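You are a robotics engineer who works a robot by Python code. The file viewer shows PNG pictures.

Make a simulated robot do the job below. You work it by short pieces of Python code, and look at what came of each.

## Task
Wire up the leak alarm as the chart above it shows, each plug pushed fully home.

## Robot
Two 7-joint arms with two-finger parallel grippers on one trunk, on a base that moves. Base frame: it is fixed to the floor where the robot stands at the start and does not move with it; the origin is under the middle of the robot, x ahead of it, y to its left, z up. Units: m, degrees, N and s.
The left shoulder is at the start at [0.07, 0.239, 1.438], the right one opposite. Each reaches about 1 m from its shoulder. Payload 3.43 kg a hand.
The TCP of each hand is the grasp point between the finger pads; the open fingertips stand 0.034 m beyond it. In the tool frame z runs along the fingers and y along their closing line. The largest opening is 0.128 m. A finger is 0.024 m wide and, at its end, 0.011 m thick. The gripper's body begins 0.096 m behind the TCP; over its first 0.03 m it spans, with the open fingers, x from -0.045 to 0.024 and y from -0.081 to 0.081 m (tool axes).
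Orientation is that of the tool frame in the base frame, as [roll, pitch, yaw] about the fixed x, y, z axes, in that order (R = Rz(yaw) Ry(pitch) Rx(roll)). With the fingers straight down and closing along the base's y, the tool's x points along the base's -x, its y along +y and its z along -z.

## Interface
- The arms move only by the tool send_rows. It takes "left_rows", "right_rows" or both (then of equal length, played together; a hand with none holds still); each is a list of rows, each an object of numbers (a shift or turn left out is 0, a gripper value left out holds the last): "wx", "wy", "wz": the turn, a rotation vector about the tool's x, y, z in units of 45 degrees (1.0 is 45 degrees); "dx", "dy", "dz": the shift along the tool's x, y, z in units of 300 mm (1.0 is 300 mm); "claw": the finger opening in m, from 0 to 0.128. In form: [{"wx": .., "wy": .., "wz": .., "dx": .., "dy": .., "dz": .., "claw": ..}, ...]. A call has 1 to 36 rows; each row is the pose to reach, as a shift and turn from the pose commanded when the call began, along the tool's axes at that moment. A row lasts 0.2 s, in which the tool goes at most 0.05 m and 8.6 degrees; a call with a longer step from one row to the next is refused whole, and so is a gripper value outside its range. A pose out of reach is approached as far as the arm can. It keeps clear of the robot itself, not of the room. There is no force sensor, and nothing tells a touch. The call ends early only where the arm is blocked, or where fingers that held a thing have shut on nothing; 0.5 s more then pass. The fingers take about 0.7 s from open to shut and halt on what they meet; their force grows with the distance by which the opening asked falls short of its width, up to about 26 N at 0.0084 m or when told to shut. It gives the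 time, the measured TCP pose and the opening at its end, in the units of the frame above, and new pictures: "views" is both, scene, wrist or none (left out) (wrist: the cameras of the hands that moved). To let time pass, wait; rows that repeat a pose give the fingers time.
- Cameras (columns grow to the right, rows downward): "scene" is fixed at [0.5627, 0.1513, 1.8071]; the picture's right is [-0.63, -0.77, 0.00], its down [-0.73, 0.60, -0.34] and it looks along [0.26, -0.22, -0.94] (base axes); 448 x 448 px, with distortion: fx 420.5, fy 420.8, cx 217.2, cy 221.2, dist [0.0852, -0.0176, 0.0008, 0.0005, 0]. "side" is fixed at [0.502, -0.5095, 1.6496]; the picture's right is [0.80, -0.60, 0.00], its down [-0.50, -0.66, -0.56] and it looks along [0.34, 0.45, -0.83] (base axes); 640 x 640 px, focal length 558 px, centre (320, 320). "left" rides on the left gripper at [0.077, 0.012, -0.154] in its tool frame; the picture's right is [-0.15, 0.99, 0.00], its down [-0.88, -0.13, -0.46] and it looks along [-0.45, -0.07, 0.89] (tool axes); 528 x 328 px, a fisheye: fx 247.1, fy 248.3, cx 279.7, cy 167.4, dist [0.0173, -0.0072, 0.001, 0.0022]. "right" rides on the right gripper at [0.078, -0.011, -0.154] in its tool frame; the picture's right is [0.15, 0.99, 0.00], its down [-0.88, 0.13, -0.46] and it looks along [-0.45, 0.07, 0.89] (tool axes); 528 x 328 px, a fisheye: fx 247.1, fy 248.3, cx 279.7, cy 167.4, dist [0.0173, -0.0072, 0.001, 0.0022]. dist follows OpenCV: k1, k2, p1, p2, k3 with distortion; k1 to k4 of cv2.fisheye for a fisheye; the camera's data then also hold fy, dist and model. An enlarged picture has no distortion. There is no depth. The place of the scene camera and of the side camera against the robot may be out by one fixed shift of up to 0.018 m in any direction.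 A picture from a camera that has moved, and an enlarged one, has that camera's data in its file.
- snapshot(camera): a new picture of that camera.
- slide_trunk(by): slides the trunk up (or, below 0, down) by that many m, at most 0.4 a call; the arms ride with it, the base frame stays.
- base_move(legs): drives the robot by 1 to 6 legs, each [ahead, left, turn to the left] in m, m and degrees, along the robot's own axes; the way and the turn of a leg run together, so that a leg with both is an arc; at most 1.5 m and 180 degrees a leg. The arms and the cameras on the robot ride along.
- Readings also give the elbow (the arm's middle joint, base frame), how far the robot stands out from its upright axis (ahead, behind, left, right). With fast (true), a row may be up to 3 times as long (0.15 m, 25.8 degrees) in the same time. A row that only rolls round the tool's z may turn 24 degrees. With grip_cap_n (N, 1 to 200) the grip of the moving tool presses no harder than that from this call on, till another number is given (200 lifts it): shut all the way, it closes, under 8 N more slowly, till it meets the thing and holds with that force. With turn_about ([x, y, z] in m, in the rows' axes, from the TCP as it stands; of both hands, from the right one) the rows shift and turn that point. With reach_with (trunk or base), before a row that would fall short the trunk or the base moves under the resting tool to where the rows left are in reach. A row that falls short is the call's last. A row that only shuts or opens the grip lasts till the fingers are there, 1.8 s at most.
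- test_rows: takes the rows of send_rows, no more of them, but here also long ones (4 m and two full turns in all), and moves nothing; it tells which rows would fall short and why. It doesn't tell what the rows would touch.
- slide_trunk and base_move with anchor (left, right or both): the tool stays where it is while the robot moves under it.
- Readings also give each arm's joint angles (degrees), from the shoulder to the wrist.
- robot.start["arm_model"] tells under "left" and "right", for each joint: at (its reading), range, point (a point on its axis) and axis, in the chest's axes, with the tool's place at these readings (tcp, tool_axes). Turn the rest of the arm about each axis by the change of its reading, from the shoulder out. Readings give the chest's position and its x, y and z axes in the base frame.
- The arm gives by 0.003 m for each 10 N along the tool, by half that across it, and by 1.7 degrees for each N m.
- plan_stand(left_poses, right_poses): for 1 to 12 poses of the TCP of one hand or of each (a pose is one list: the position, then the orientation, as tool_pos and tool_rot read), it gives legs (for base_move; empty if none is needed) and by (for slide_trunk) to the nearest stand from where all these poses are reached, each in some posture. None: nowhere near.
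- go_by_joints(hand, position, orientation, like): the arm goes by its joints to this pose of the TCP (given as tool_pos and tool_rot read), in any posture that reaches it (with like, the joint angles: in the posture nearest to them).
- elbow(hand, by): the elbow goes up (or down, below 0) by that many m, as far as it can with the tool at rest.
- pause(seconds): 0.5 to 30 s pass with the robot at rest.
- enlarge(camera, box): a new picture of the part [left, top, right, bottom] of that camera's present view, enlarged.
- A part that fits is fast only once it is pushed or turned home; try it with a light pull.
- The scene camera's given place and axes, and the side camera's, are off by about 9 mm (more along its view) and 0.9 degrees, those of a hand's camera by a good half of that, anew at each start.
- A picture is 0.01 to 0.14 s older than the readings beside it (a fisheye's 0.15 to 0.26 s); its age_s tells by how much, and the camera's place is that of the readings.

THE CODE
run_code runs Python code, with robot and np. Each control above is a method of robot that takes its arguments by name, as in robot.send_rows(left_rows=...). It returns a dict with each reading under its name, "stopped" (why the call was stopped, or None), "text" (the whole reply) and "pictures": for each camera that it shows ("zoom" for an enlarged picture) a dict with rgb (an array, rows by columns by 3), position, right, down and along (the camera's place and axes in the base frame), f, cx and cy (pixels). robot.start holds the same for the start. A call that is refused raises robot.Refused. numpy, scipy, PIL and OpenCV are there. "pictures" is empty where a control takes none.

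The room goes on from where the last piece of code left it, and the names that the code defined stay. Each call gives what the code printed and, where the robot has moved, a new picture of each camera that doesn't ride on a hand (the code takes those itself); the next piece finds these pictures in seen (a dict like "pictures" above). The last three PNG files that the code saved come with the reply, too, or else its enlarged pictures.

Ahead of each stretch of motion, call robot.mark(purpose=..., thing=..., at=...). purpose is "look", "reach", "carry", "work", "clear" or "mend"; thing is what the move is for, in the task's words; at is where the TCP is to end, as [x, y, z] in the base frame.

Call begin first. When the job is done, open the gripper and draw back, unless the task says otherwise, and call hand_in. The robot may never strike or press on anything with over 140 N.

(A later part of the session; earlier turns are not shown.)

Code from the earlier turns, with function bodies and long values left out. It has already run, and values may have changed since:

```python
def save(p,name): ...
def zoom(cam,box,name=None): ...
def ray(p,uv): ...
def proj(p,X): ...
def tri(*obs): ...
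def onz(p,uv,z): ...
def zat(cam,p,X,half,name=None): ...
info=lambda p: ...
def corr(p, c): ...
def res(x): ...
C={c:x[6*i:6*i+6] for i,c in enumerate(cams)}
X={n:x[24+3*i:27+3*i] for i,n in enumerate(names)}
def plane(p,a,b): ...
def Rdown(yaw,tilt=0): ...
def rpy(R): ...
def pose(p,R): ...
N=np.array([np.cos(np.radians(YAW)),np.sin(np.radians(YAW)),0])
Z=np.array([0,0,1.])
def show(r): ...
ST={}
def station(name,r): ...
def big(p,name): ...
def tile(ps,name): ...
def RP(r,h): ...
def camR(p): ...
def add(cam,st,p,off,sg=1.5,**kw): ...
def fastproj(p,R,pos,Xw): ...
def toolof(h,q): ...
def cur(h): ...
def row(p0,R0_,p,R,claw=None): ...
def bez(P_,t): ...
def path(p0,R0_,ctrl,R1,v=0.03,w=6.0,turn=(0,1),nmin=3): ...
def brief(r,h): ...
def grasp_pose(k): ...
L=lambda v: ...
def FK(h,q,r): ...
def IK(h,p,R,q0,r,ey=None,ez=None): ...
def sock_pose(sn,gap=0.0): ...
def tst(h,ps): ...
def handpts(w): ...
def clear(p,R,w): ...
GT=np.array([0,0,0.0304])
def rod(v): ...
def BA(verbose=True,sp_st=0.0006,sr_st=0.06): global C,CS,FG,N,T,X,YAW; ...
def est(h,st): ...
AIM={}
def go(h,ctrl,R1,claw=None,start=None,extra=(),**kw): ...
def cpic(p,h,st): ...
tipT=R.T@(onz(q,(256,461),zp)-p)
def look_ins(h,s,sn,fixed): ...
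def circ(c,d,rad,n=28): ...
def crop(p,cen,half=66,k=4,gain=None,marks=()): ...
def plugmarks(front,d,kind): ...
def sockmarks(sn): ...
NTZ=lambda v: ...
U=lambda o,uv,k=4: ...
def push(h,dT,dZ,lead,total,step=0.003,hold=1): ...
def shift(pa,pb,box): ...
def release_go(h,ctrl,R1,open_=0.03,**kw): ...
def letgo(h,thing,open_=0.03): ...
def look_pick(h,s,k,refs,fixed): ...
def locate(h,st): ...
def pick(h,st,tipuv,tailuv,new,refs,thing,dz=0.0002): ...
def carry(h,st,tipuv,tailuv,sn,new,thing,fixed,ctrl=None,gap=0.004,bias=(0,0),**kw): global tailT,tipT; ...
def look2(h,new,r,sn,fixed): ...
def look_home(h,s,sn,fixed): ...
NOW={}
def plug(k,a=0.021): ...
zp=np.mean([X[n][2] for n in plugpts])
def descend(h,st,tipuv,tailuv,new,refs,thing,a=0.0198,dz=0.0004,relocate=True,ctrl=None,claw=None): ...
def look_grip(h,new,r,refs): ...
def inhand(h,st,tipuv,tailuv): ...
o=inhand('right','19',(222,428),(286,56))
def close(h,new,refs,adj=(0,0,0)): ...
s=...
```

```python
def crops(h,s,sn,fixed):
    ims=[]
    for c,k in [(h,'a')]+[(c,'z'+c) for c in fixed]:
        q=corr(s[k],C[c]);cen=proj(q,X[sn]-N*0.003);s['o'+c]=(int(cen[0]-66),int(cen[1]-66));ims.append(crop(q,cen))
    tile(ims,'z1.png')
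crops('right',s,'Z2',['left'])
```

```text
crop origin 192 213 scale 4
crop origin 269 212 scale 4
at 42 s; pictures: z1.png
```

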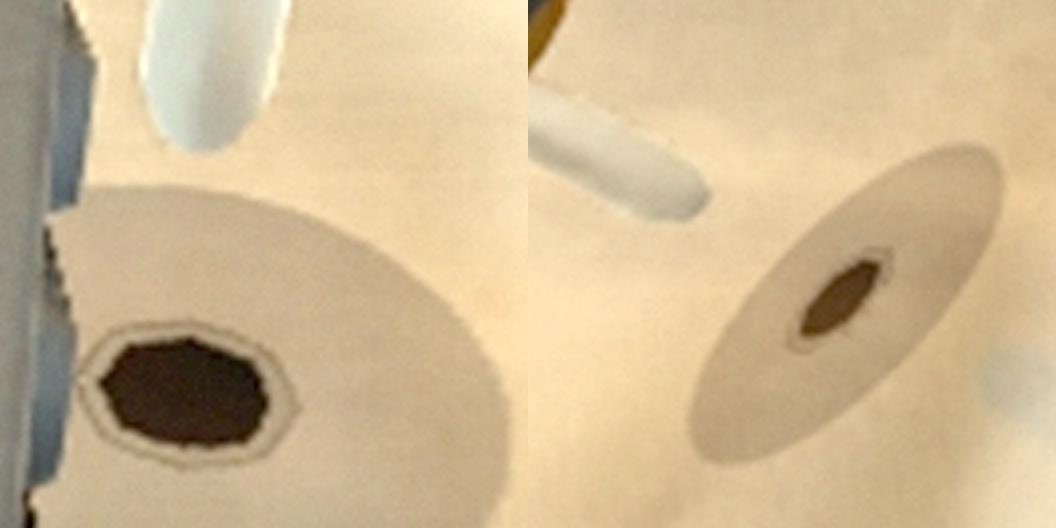

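```python
def offset(h,st,sn,c2,pin1,hole1,pin2,hole2):
    s=ST[st];qa=cpic(s['a'],h,st);qs=cpic(s['z'+c2],c2,st)
    # shift each camera so that its ray meets the hole exactly
    H=X[sn]-N*0.0005;qq=[]
    for q,uv in((qa,U(s['o'+h],hole1)),(qs,U(s['o'+c2],hole2))):
        o,d=ray(q,uv);e=(H-o)-d*((H-o)@d);q=dict(q);q['position']=q['position']+e;qq.append(q)
    A,ea=tri((qq[0],U(s['o'+h],pin1)),(qq[1],U(s['o'+c2],pin2)))
    p,R=est(h,st)
    print('two views: tip from hole NTZ',NTZ(A-H),'miss',ea*1000,' one view:',NTZ(p+R@tipT-H),'tip in tool',R.T@(A-p))
    return A-H,qq
add('right','21',s['c'],2,Z3=(1321.5,275));add('right','21',s['a'],0,Z2=(239,316))
p,R=locate('right','21')
o,qq=offset('right','21','Z2','left',(201,131),(186,394),(166,204),(313,299))
qb=cpic(s['b'],'right','21');qb['position']=qq[0]['position']
Tl,et=tri((qb,(821-528,95)),(qq[1],(66,131)));print(NTZ(o+X['Z2']-N*0.0005-Tl),et,rpy(R))
```

```text
station 21 [ 1.6 -1.5 -0.6] [ 0.05  0.   -0.03] res [-0.5  0.   0.9 -0.8]
two views: tip from hole NTZ [-8.4871 -0.7535 -1.0651] miss [0.0825 0.0825]  one view: [-7.1176 -0.8782 -1.7805] tip in tool [-0.0299 -0.      0.0356]
[51.2939 -0.3961 -0.0508] [0.0001 0.0001] [-179.903     9.4895 -174.3193]
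at 42 s; pictures: none, as the robot has not moved
```

```python
AIM['right']=(p,R)
robot.mark(purpose='work',thing='push the yellow plug home in ZONE 2',at=L(p-o+N*0.0145))
r=go('right',[p-o-N*0.0028],R,nmin=2)
s=look2('right','22',r,'Z2',['left'])
```

```text
stopped None t 42.7 [0.9043, -0.0462, 0.8153] [-179.8, 9.5, -174.2] w 0.0117 elbow [0.6656, -0.3164, 1.126] q [67.8, 11.7, -89.4, 69.5, -117.5, 73.3, -124.4] out [0.73, 0.299, 0.389, 0.366] chest [0.2087, -0.0189, 1.2874]
!! ["right joints allow a turn about the tool's z of: [320.0, -50.0]"]
  aim [ 0.9038 -0.046   0.8147] err mm [ 1.6 -0.5  0.8] deg [-0.04 -0.09  0.03]
crop origin 193 214 scale 4
crop origin 268 212 scale 4
at 43 s; pictures: scene, side, z2.png, z3.png, z1.png
```

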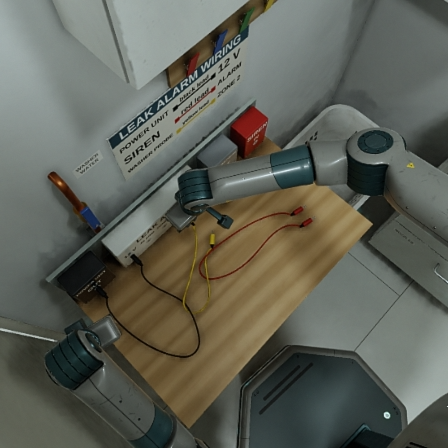

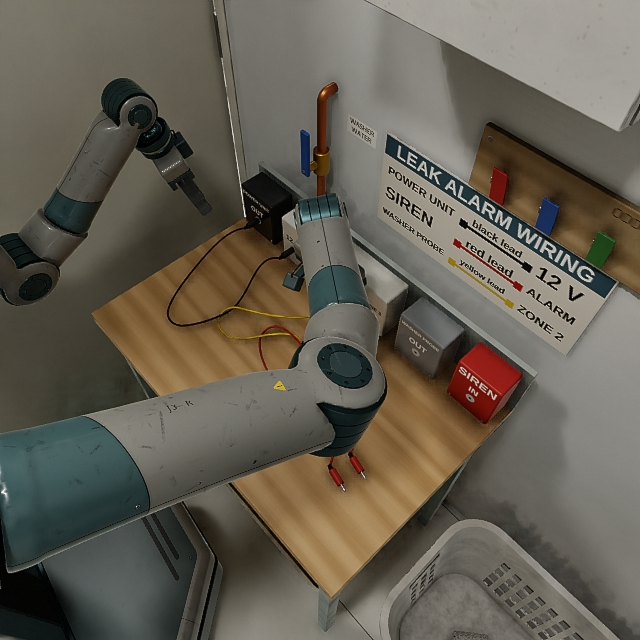

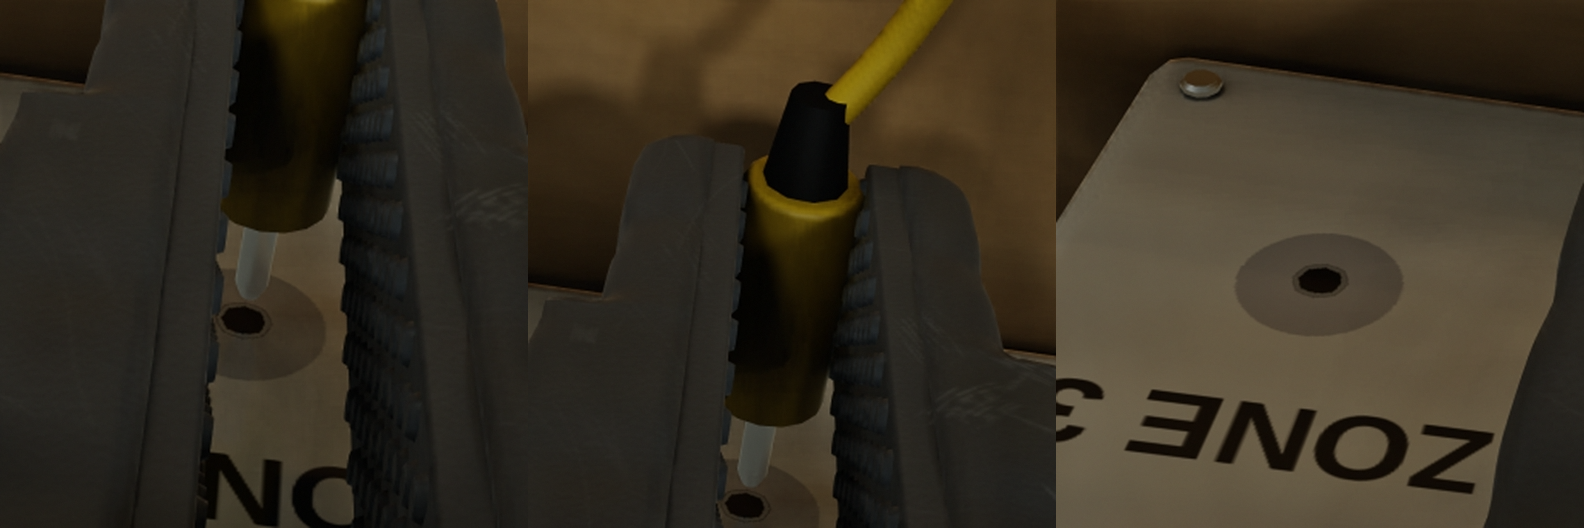

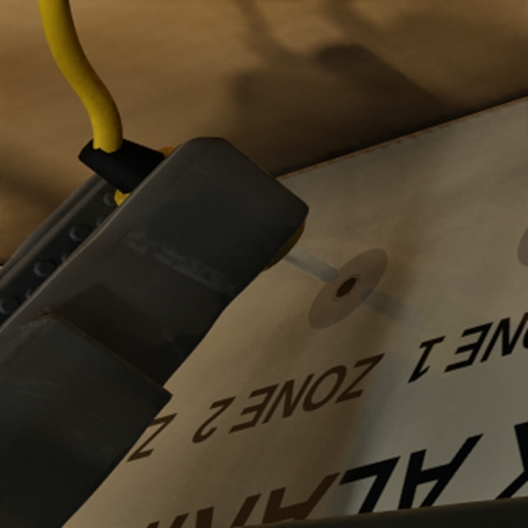

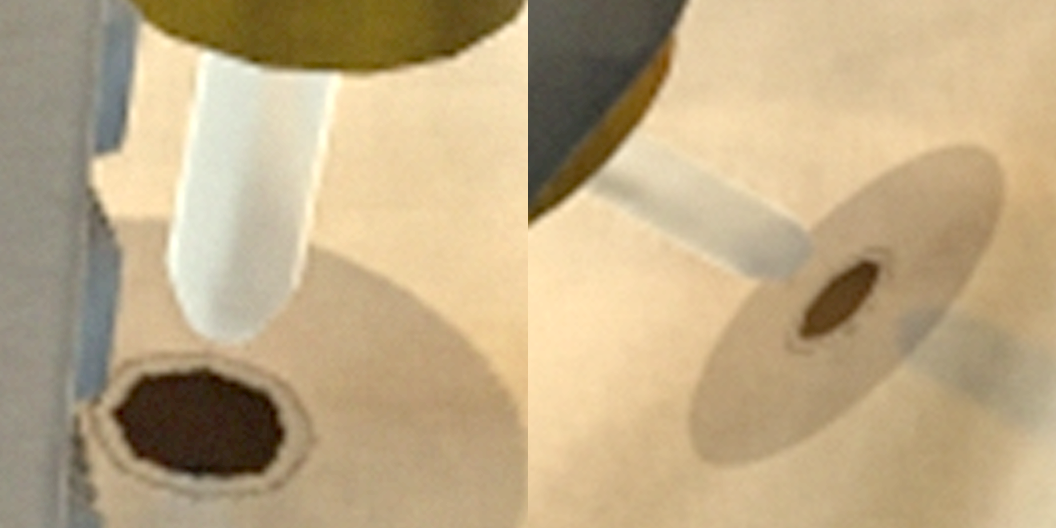

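```python
add('right','22',s['c'],2,Z3=(1319.5,284.5));add('right','22',s['a'],0,Z2=(244,324))
p,R=locate('right','22')
o,qq=offset('right','22','Z2','left',(228,321),(201,424),(270,263),(313,299))
def home(h,p,R,o,new,sn,fixed,pin=0.0145,over=0.0052):
    n,t,z=NTZ(o)/1000
    assert abs(t)<0.0016 and abs(z)<0.0016
    AIM[h]=(p,R)
    r=push(h,-t,-z,max(0.0008,-n-0.0018),-n+pin+over,hold=2)
    s=station(new,r);look_ins(h,s,sn,fixed);look_home(h,s,sn,fixed);return s
s=home('right',p,R,o,'23','Z2',['left'])
```

```text
station 22 [ 1.1 -2.2 -0.3] [ 0.06  0.02 -0.02] res [-0.4 -0.6  0.7 -0.2]
two views: tip from hole NTZ [-3.1061  0.2858 -0.4963] miss [0.1275 0.1275]  one view: [-2.1325  0.1238 -1.1016] tip in tool [-0.0303  0.      0.0358]
stopped None t 45.1 [0.9214, -0.0436, 0.8153] [180.0, 9.3, -174.0] w 0.0117 elbow [0.6695, -0.3017, 1.1283] q [68.2, 9.7, -89.0, 63.7, -115.8, 72.3, -128.5] out [0.748, 0.299, 0.389, 0.352] chest [0.2077, -0.0203, 1.2876]
!! ["right joints allow a turn about the tool's z of: [320.0, -40.0]"]
  aim [ 0.9258 -0.0439  0.8148] err NTZ [-4.1 -0.2  0.8] [-4.3  0.7  0.5]
crop origin 170 199 scale 3
crop origin 255 187 scale 3
at 45 s; pictures: scene, side, z2.png, z3.png, z1.png
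```

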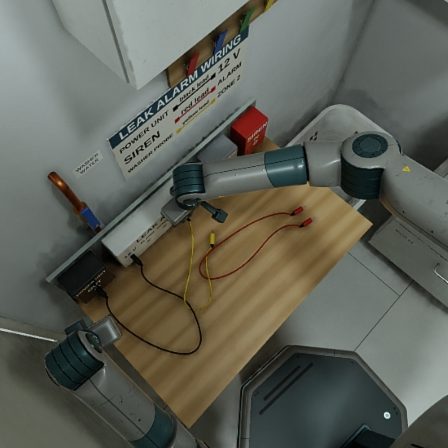

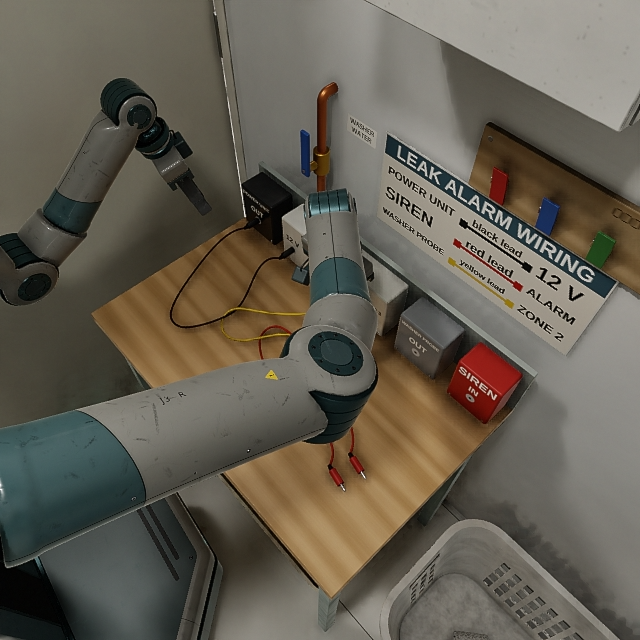

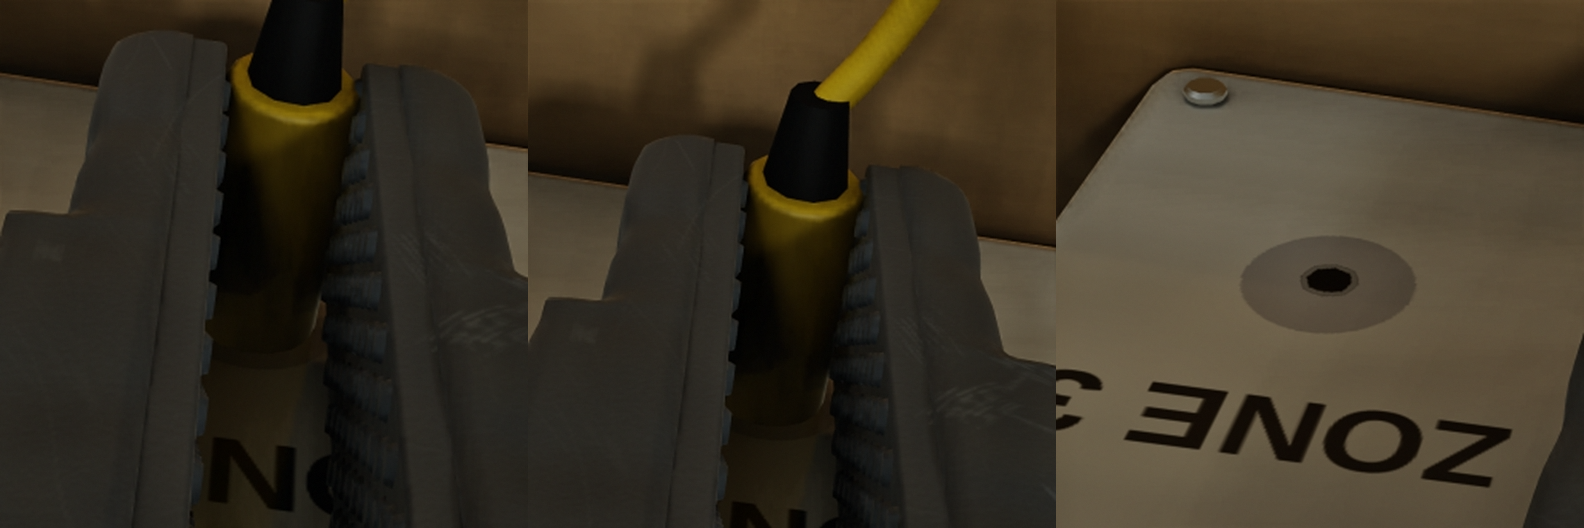

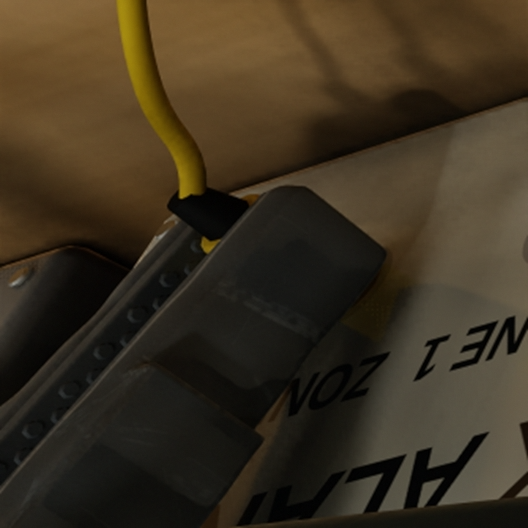

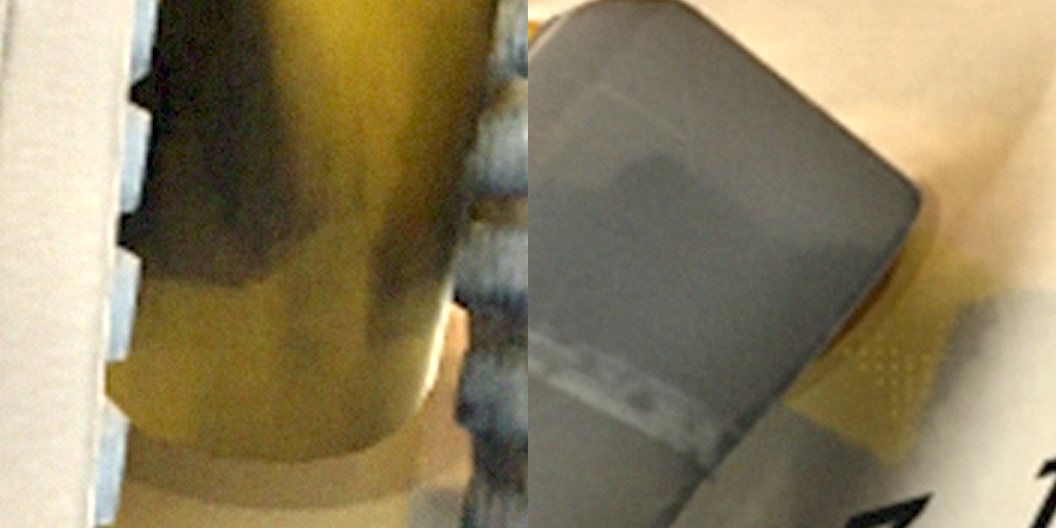

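```python
def pull(h,old,new,sn,fixed,thing,back,box):
    robot.mark(purpose='work',thing=thing,at=L(AIM[h][0]-N*back))
    r=push(h,0,0,0,-back,step=0.0025,hold=1)
    s=station(new,r);look_ins(h,s,sn,fixed);look_home(h,s,sn,fixed)
    if box is not None: print('tail shift',shift(ST[old]['z'+fixed[0]],s['z'+fixed[0]],box),[ST[old]['z'+fixed[0]][k]-s['z'+fixed[0]][k] for k in('cx','cy','f')])
    return s
s=pull('right','23','24','Z2',['left'],'light pull on the yellow plug in ZONE 2',0.0056,(160,180,250,250))
s['y']=zat('right',corr(s['right'],C['right']),plug('y2')[0],50)
s['y_']=zat('scene',corr(s['scene'],C['scene']),plug('y2')[0],24)
tile([s['y'],s['y_']],'z2.png');big(s['left'],'z3.png')
```

```text
stopped None t 46.0 [0.9213, -0.0436, 0.8152] [-179.9, 9.5, -174.2] w 0.0117 elbow [0.6721, -0.3003, 1.1284] q [68.3, 10.1, -89.1, 64.8, -116.2, 72.3, -127.6] out [0.747, 0.299, 0.389, 0.355] chest [0.2103, -0.0191, 1.2875]
!! ["right joints allow a turn about the tool's z of: [320.0, -40.0]"]
  aim [ 0.9202 -0.0444  0.8148] err NTZ [ 1.7 -0.9  0.7] [1.2 0.7 0.4]
crop origin 170 197 scale 3
crop origin 256 189 scale 3
tail shift (array([ 6.9528, -0.6894]), np.float32(0.9915035)) [-1.6000000000001364, -2.3999999999999773, 13.0]
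at 46 s; pictures: scene, side, z1.png, z2.png, z3.png
```

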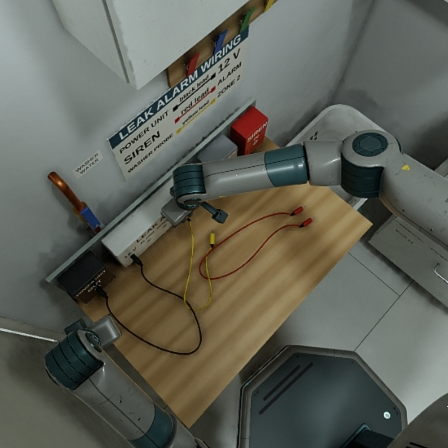

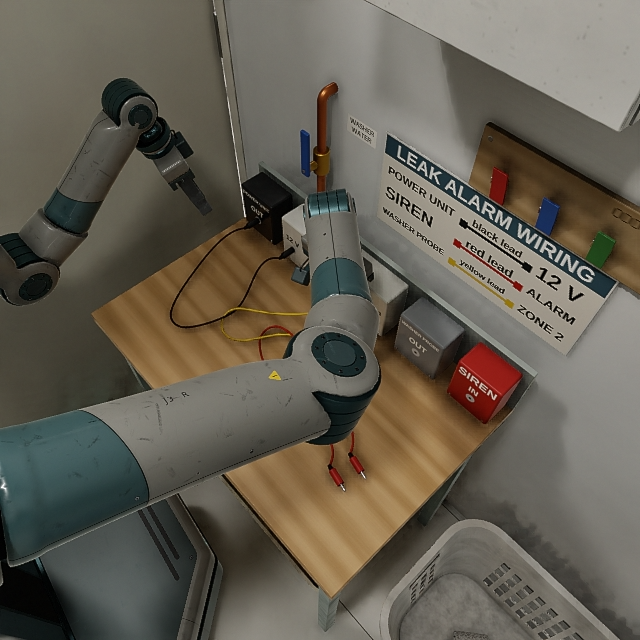

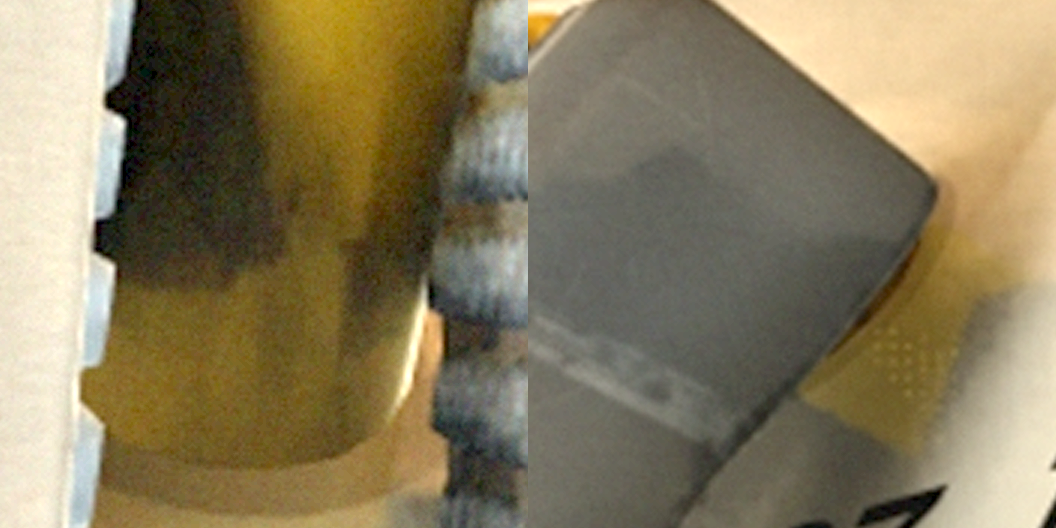

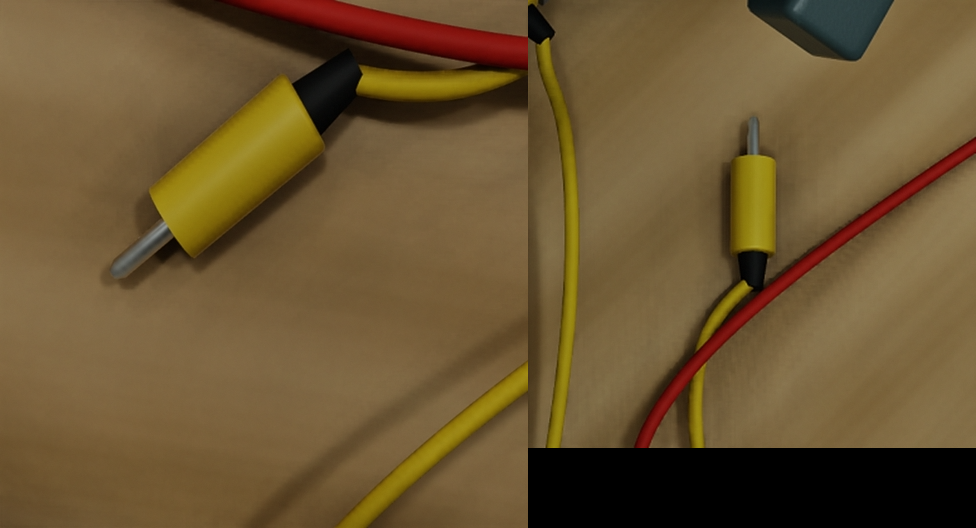

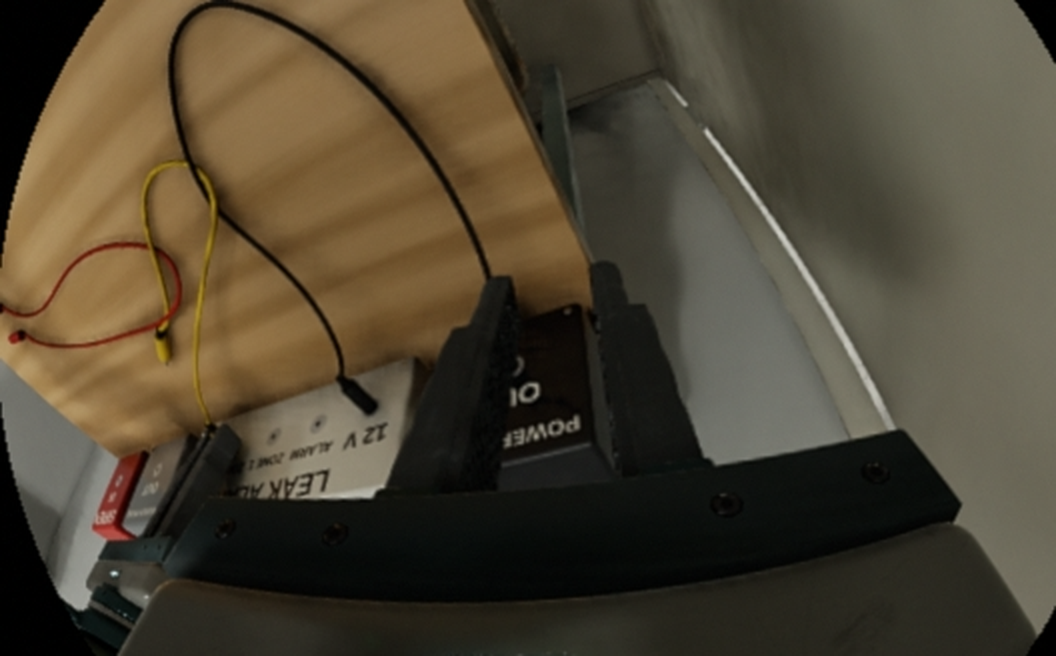

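```python
q=corr(s['y_'],C['scene'])
NOW['y2']=(onz(q,(754-528,117),zp),onz(q,(752-528,286),zp));print(NOW['y2'],X['y2tip'],X['y2tail'])
letgo('right','yellow plug in ZONE 2',0.025)
g,Rg=grasp_pose('y2');d=NOW['y2'][0]-NOW['y2'][1];d/=np.linalg.norm(d)
p0=AIM['right'][0];e=g+Z*0.022+d*0.009
robot.mark(purpose='reach',thing='other plug of the yellow lead',at=L(g))
r=go('right',[p0+Z*0.06-N*0.012,e+Z*0.07,e],Rg,v=0.025,turn=(0.2,0.95))
s=station('25',r)
look_pick('right',s,'y2',['Z1','ALARM'],[('scene',g-Z*0.02),('left',g-Z*0.02)])
s['k']=zat('right',corr(s['right'],C['right']),X['Z2']-N*0.012,32)
tile([s['zscene'],s['zleft'],s['k']],'z3.png')
```

```text
(array([ 0.8599, -0.0841,  0.7457]), array([ 0.8209, -0.051 ,  0.7457])) [ 0.8582 -0.0837  0.7454] [ 0.8197 -0.0501  0.7458]
open 0.0248 None
stopped None t 50.5 [0.8418, -0.0675, 0.7974] [179.6, 10.0, 139.7] w 0.0248 elbow [0.6477, -0.335, 1.0928] q [62.3, 14.4, -86.4, 80.6, -125.9, 85.0, -71.7] out [0.685, 0.299, 0.389, 0.386] chest [0.2099, -0.0192, 1.2877]
!! ["right joints allow a turn about the tool's z of: [270.0, -110.0]"]
  aim [ 0.8398 -0.067   0.7976] err mm [ 1.4 -1.8 -0.1] deg [ 0.13 -0.22 -0.01]
predicted [[220. 476.]
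 [291.  91.]] [239. 252.] [227. 267.]
at 50 s; pictures: scene, side, z1.png, z2.png, z3.png
```

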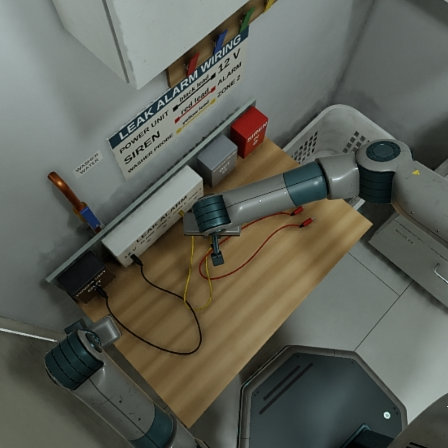

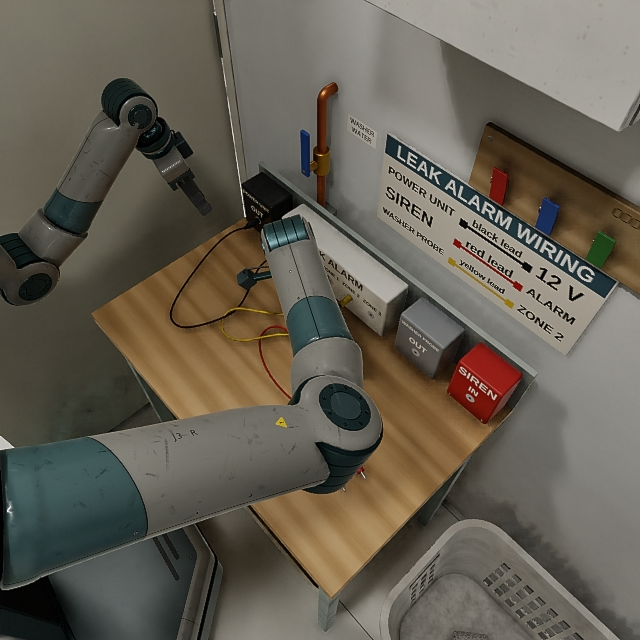

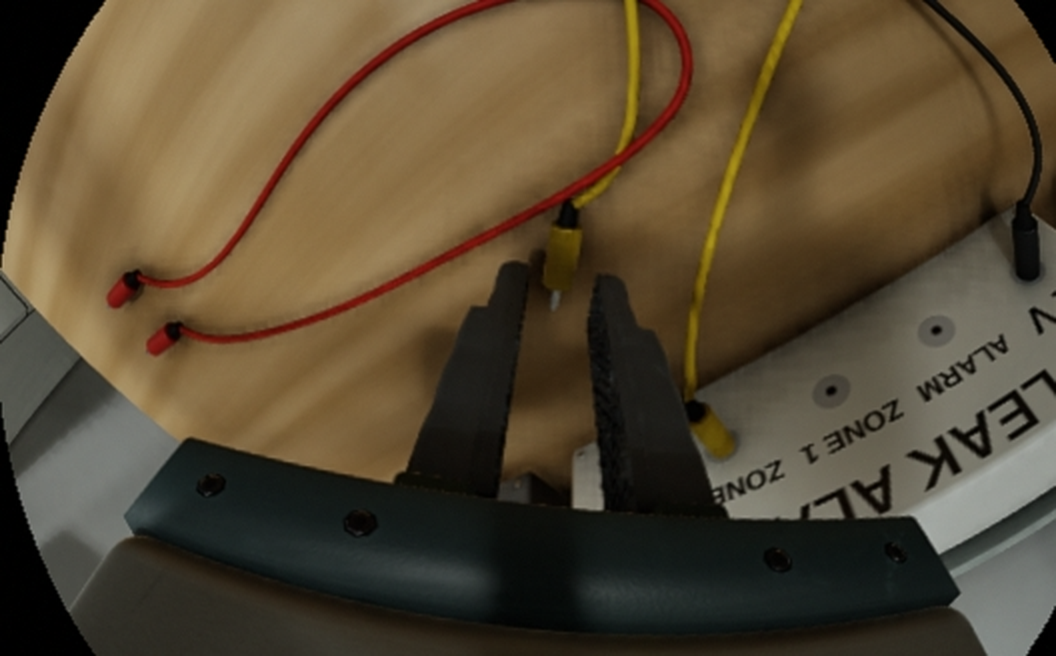

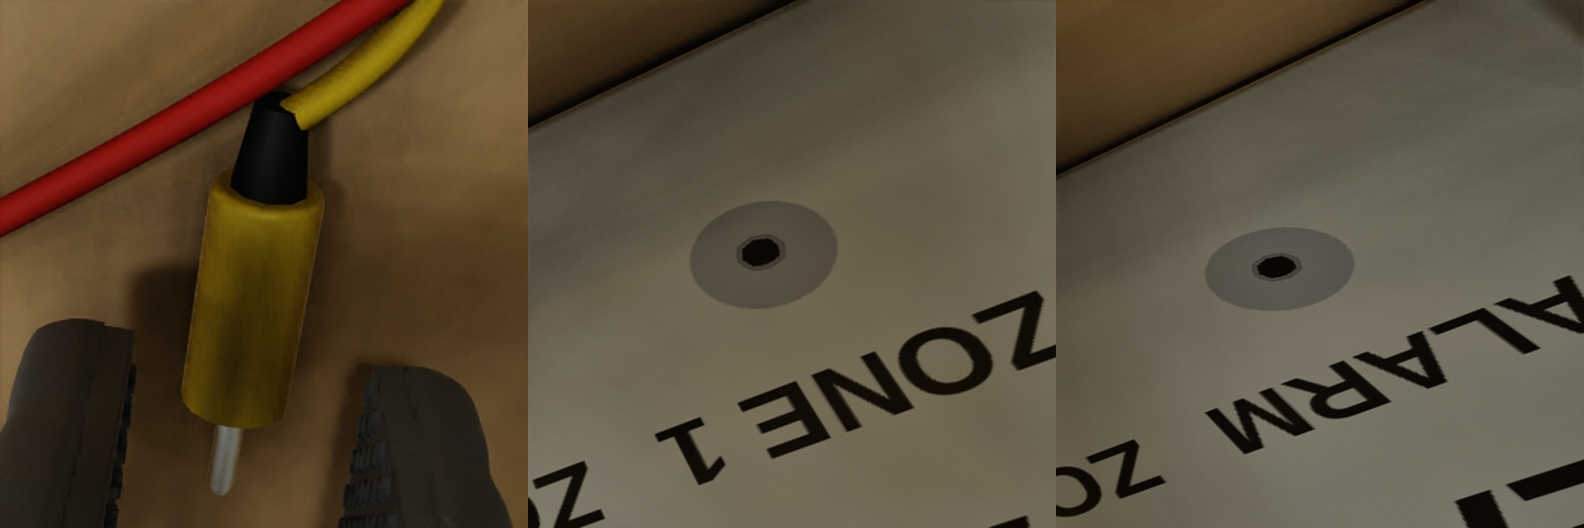

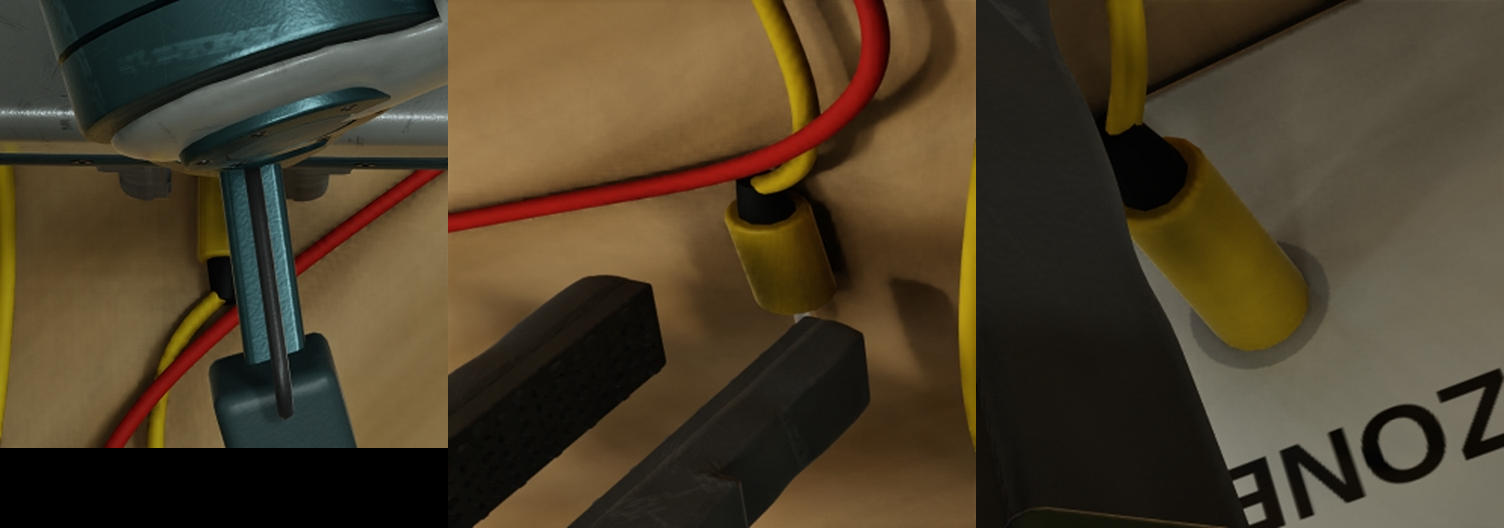

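```python
add('right','25',s['b'],1,Z1=(763.5,254.5));add('right','25',s['c'],2,ALARM=(1279.5,269))
s=descend('right','25',(220,495),(281,103),'26',['Z1','ALARM'],'other plug of the yellow lead',a=0.0205,dz=0.0002,ctrl=lambda g,d:[g+d*0.010+Z*0.001,g+d*0.011,g])
s['zleft']=zat('left',corr(s['left'],C['left']),plug('y2')[0],20);tile([s['zleft']],'z3.png')
```

```text
station 25 [ 0.3 -0.3  0.1] [ 0.02  0.07 -0.01] res [-0.1  0.1 -0.  -0.2]
plug [ 0.8203 -0.0512  0.7457] [ 0.8605 -0.0846  0.7457] -39.681180512300415 0.05230181078816248 move [ -9.2367   7.3727 -21.3973]
stopped None t 51.9 [0.833, -0.0615, 0.7775] [179.7, 10.0, 140.2] w 0.0248 elbow [0.643, -0.3301, 1.0787] q [60.7, 13.6, -87.6, 79.7, -127.2, 83.5, -71.3] out [0.675, 0.299, 0.389, 0.378] chest [0.2099, -0.0191, 1.2877]
!! ["right joints allow a turn about the tool's z of: [270.0, -110.0]"]
  aim [ 0.832  -0.0609  0.7758] err mm [-0.2 -1.1  1.8] deg [ 0.18 -0.13 -0.03]
at 52 s; pictures: scene, side, z2.png, z3.png
```

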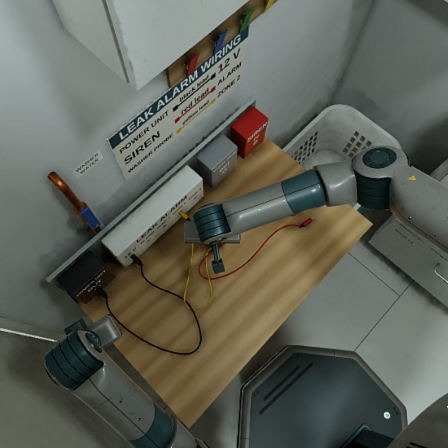

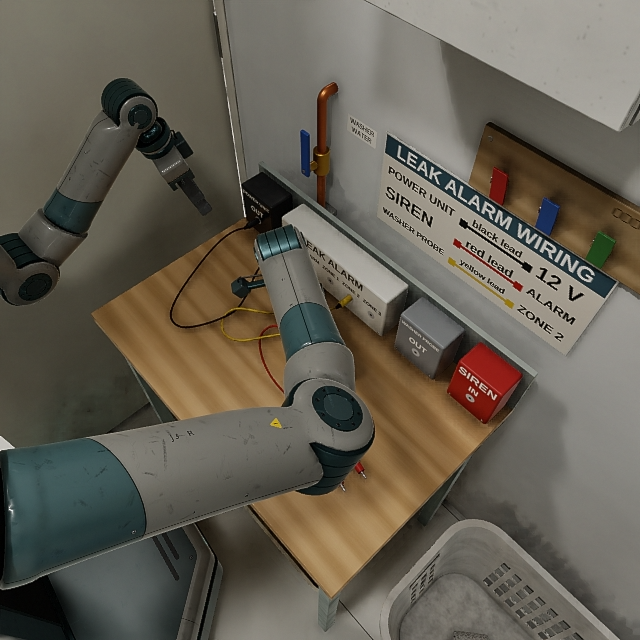

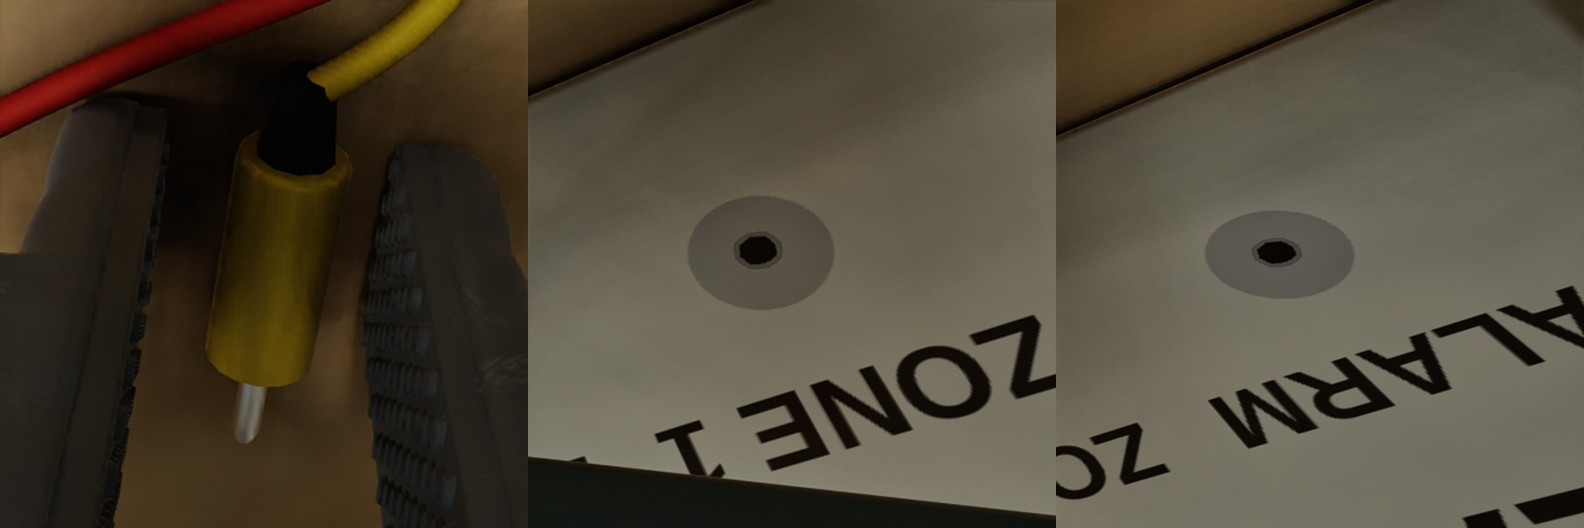

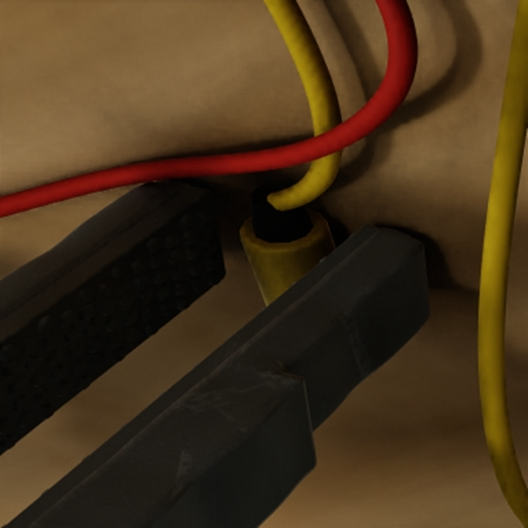

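```python
add('right','26',s['b'],1,Z1=(760.5,252.5));add('right','26',s['c'],2,ALARM=(1279.5,254.5))
o=inhand('right','26',(244,443),(308,72))
adj=(0,0,0) if (o[2]<1.1 and 18<o[0]<23) else (20.8-o[0],0,0.6-o[2])
s=close('right','27',['Z1','ALARM'],adj=adj)
```

```text
station 26 [ 0.2 -1.   0.6] [ 0.01  0.01 -0.  ] res [-0.  -0.2 -0.1 -0.6]
grip along, left, up (mm) [20.5681 -1.3739  0.922 ] len 0.05274616937849857
stopped None t 52.5 [0.833, -0.0617, 0.7773] [179.8, 9.9, 140.2] w 0.0118 elbow [0.643, -0.3301, 1.0787] q [60.7, 13.5, -87.6, 79.7, -127.2, 83.5, -71.3] out [0.675, 0.299, 0.389, 0.378] chest [0.2099, -0.0192, 1.2877]
!! ["right joints allow a turn about the tool's z of: [270.0, -110.0]"]
at 53 s; pictures: scene, side, z2.png
```

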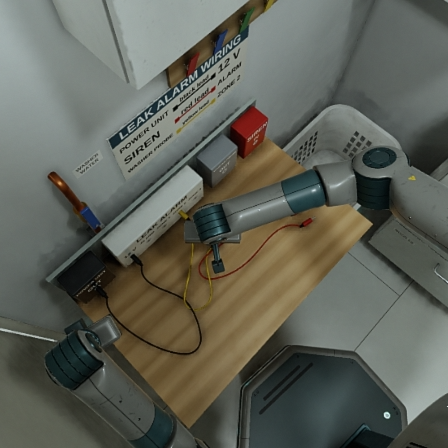

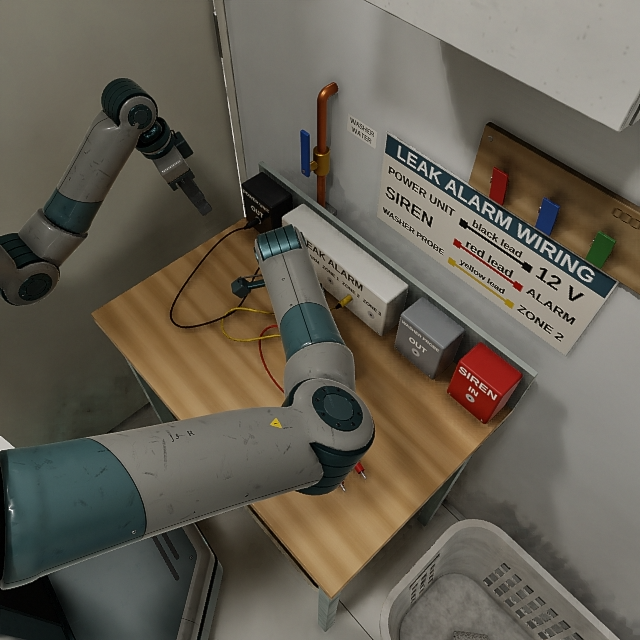

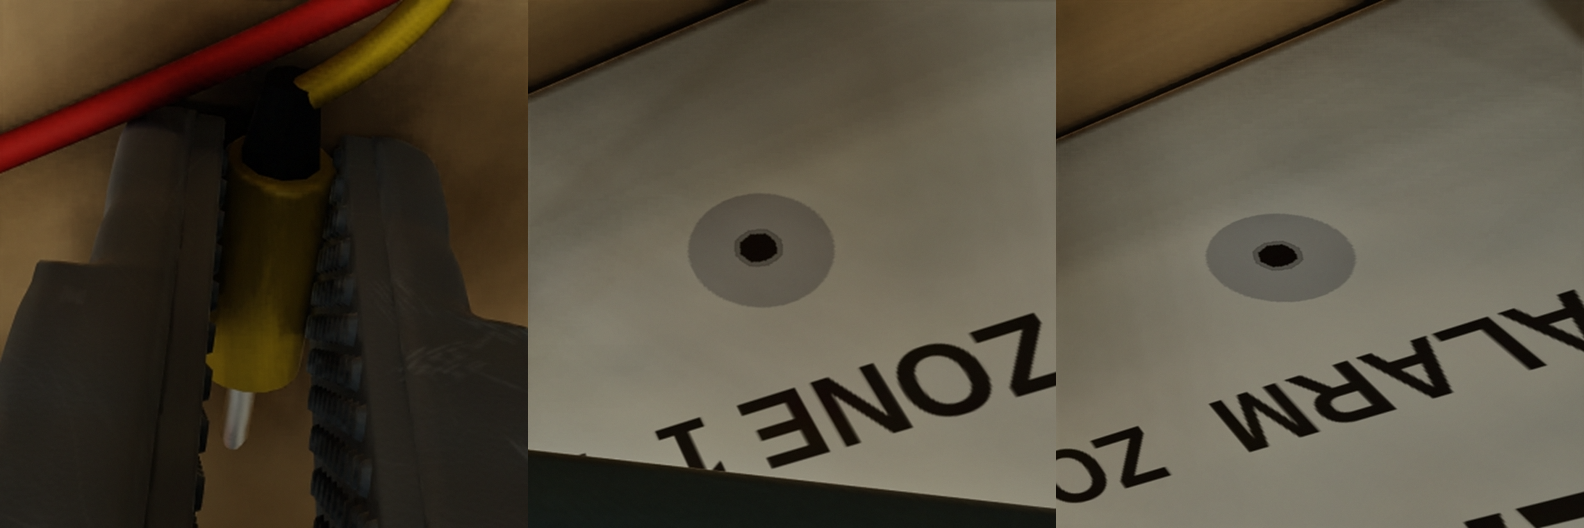

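```python
add('right','27',s['b'],1,Z1=(761.5,250));add('right','27',s['c'],2,ALARM=(1280.5,257.5))
s=carry('right','27',(233,449),(293,77),'probe','28','plug of the yellow lead, to WASHER PROBE OUT',['left','scene'],gap=0.005,bias=(0,0.0003),ctrl=lambda p,e:[p+Z*0.016+d*0.008,p+d*0.07+Z*0.012,e-N*0.07,e],turn=(0.25,0.88),v=0.022)
s['c']=zat('right',corr(s['right'],C['right']),X['siren'],32)
tile([s[k] for k in 'abc'],'z2.png');tile([s['zleft'],s['zscene']],'z3.png');crops('right',s,'probe',['left','scene'])
```

```text
station 27 [ 0.2 -1.2  0.4] [ 0.03 -0.   -0.  ] res [-0.4 -0.4  0.4 -0.5]
in hand [-0.0325  0.0003  0.0367] [ 0.0197 -0.0003  0.0276] 0.05298240067393558
stopped None t 57.1 [0.9175, -0.2144, 0.8166] [-179.4, 10.1, -174.2] w 0.0118 elbow [0.6325, -0.4406, 1.1413] q [68.1, 29.2, -89.3, 76.5, -114.5, 68.9, -134.4] out [0.741, 0.299, 0.388, 0.494] chest [0.2094, -0.0206, 1.2877]
!! ["right joints allow a turn about the tool's z of: [340.0, -40.0]"]
  aim [ 0.9161 -0.2154  0.8154] err mm [-0.6 -0.5  1.7] deg [-0.45 -0.15  0.07]
crop origin 198 209 scale 4
crop origin 270 192 scale 4
crop origin 127 128 scale 4
crop origin 198 209 scale 4
crop origin 270 192 scale 4
crop origin 127 128 scale 4
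at 57 s; pictures: scene, side, z2.png, z3.png, z1.png
```

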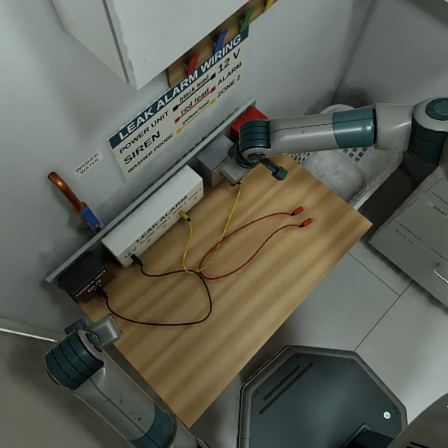

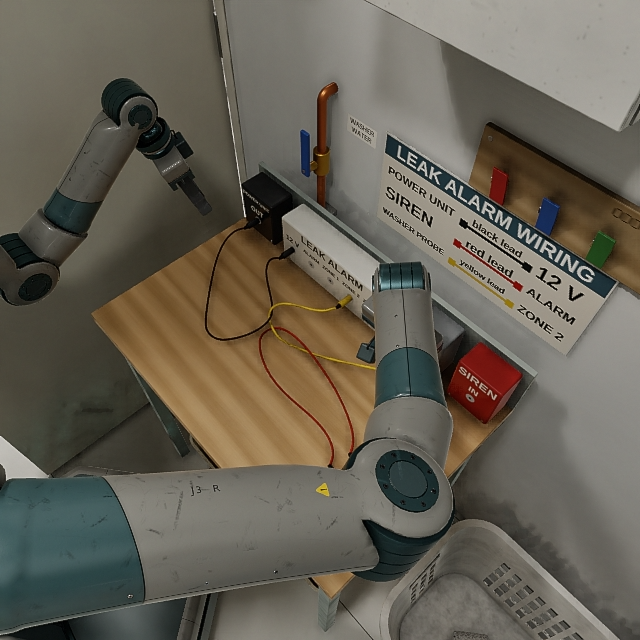

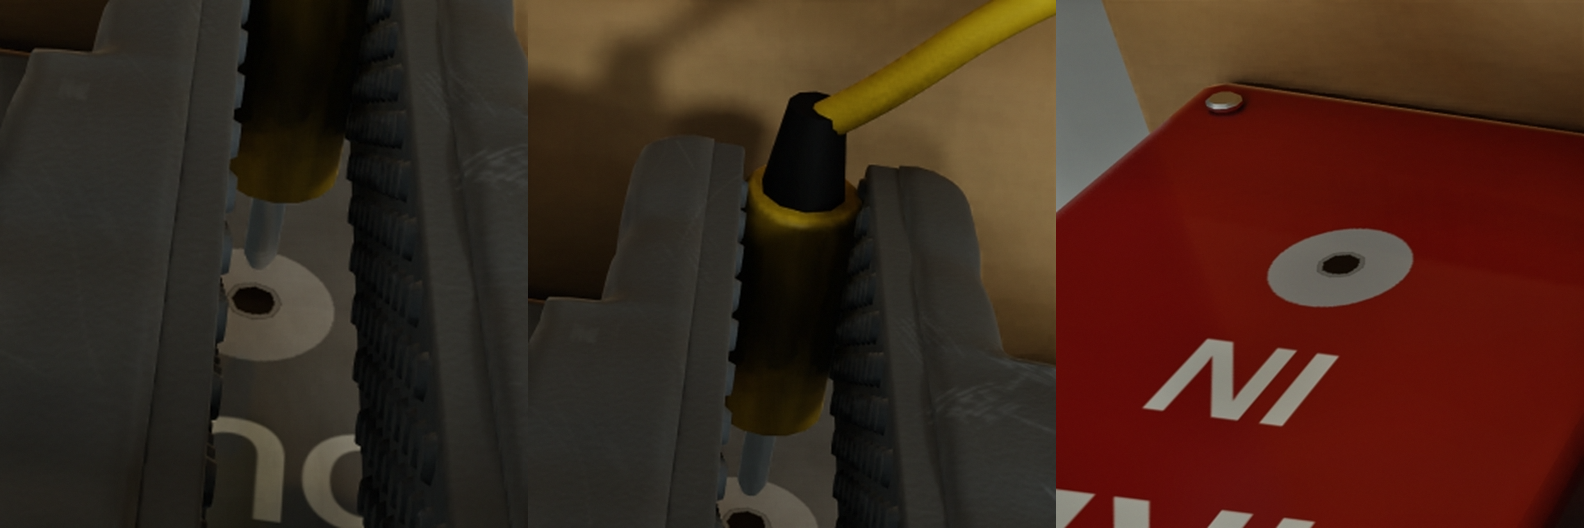

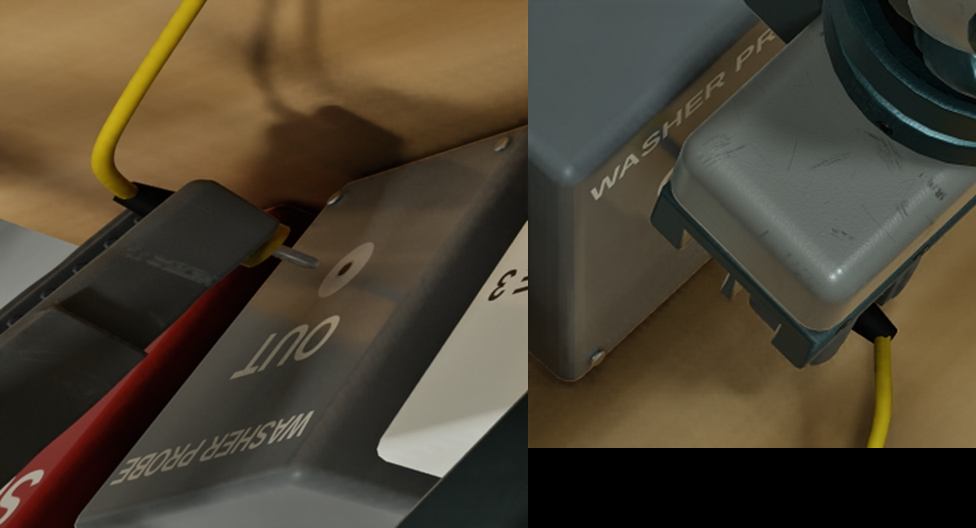

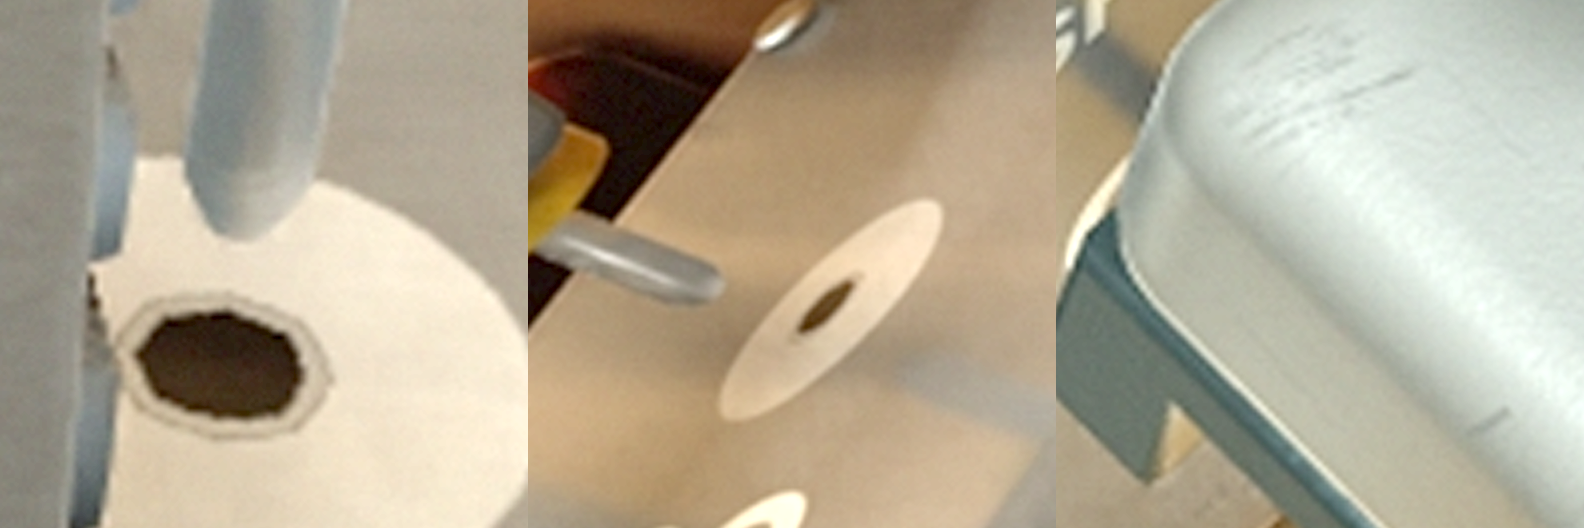

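```python
add('right','28',s['c'],2,siren=(1340,267.5));add('right','28',s['a'],0,probe=(253.5,305))
p,R=locate('right','28')
o,qq=offset('right','28','probe','left',(246,218),(221,365),(716-528,292),(826-528,307))
```

```text
station 28 [ 0.9 -0.8  0.5] [ 0.03 -0.04 -0.01] res [-0.3  0.1  0.4 -0.7]
two views: tip from hole NTZ [-6.8574 -0.1242  1.6891] miss [0.0307 0.0307]  one view: [-5.5768 -0.0118  1.0981] tip in tool [-0.0314  0.0002  0.0359]
at 57 s; pictures: none, as the robot has not moved
```

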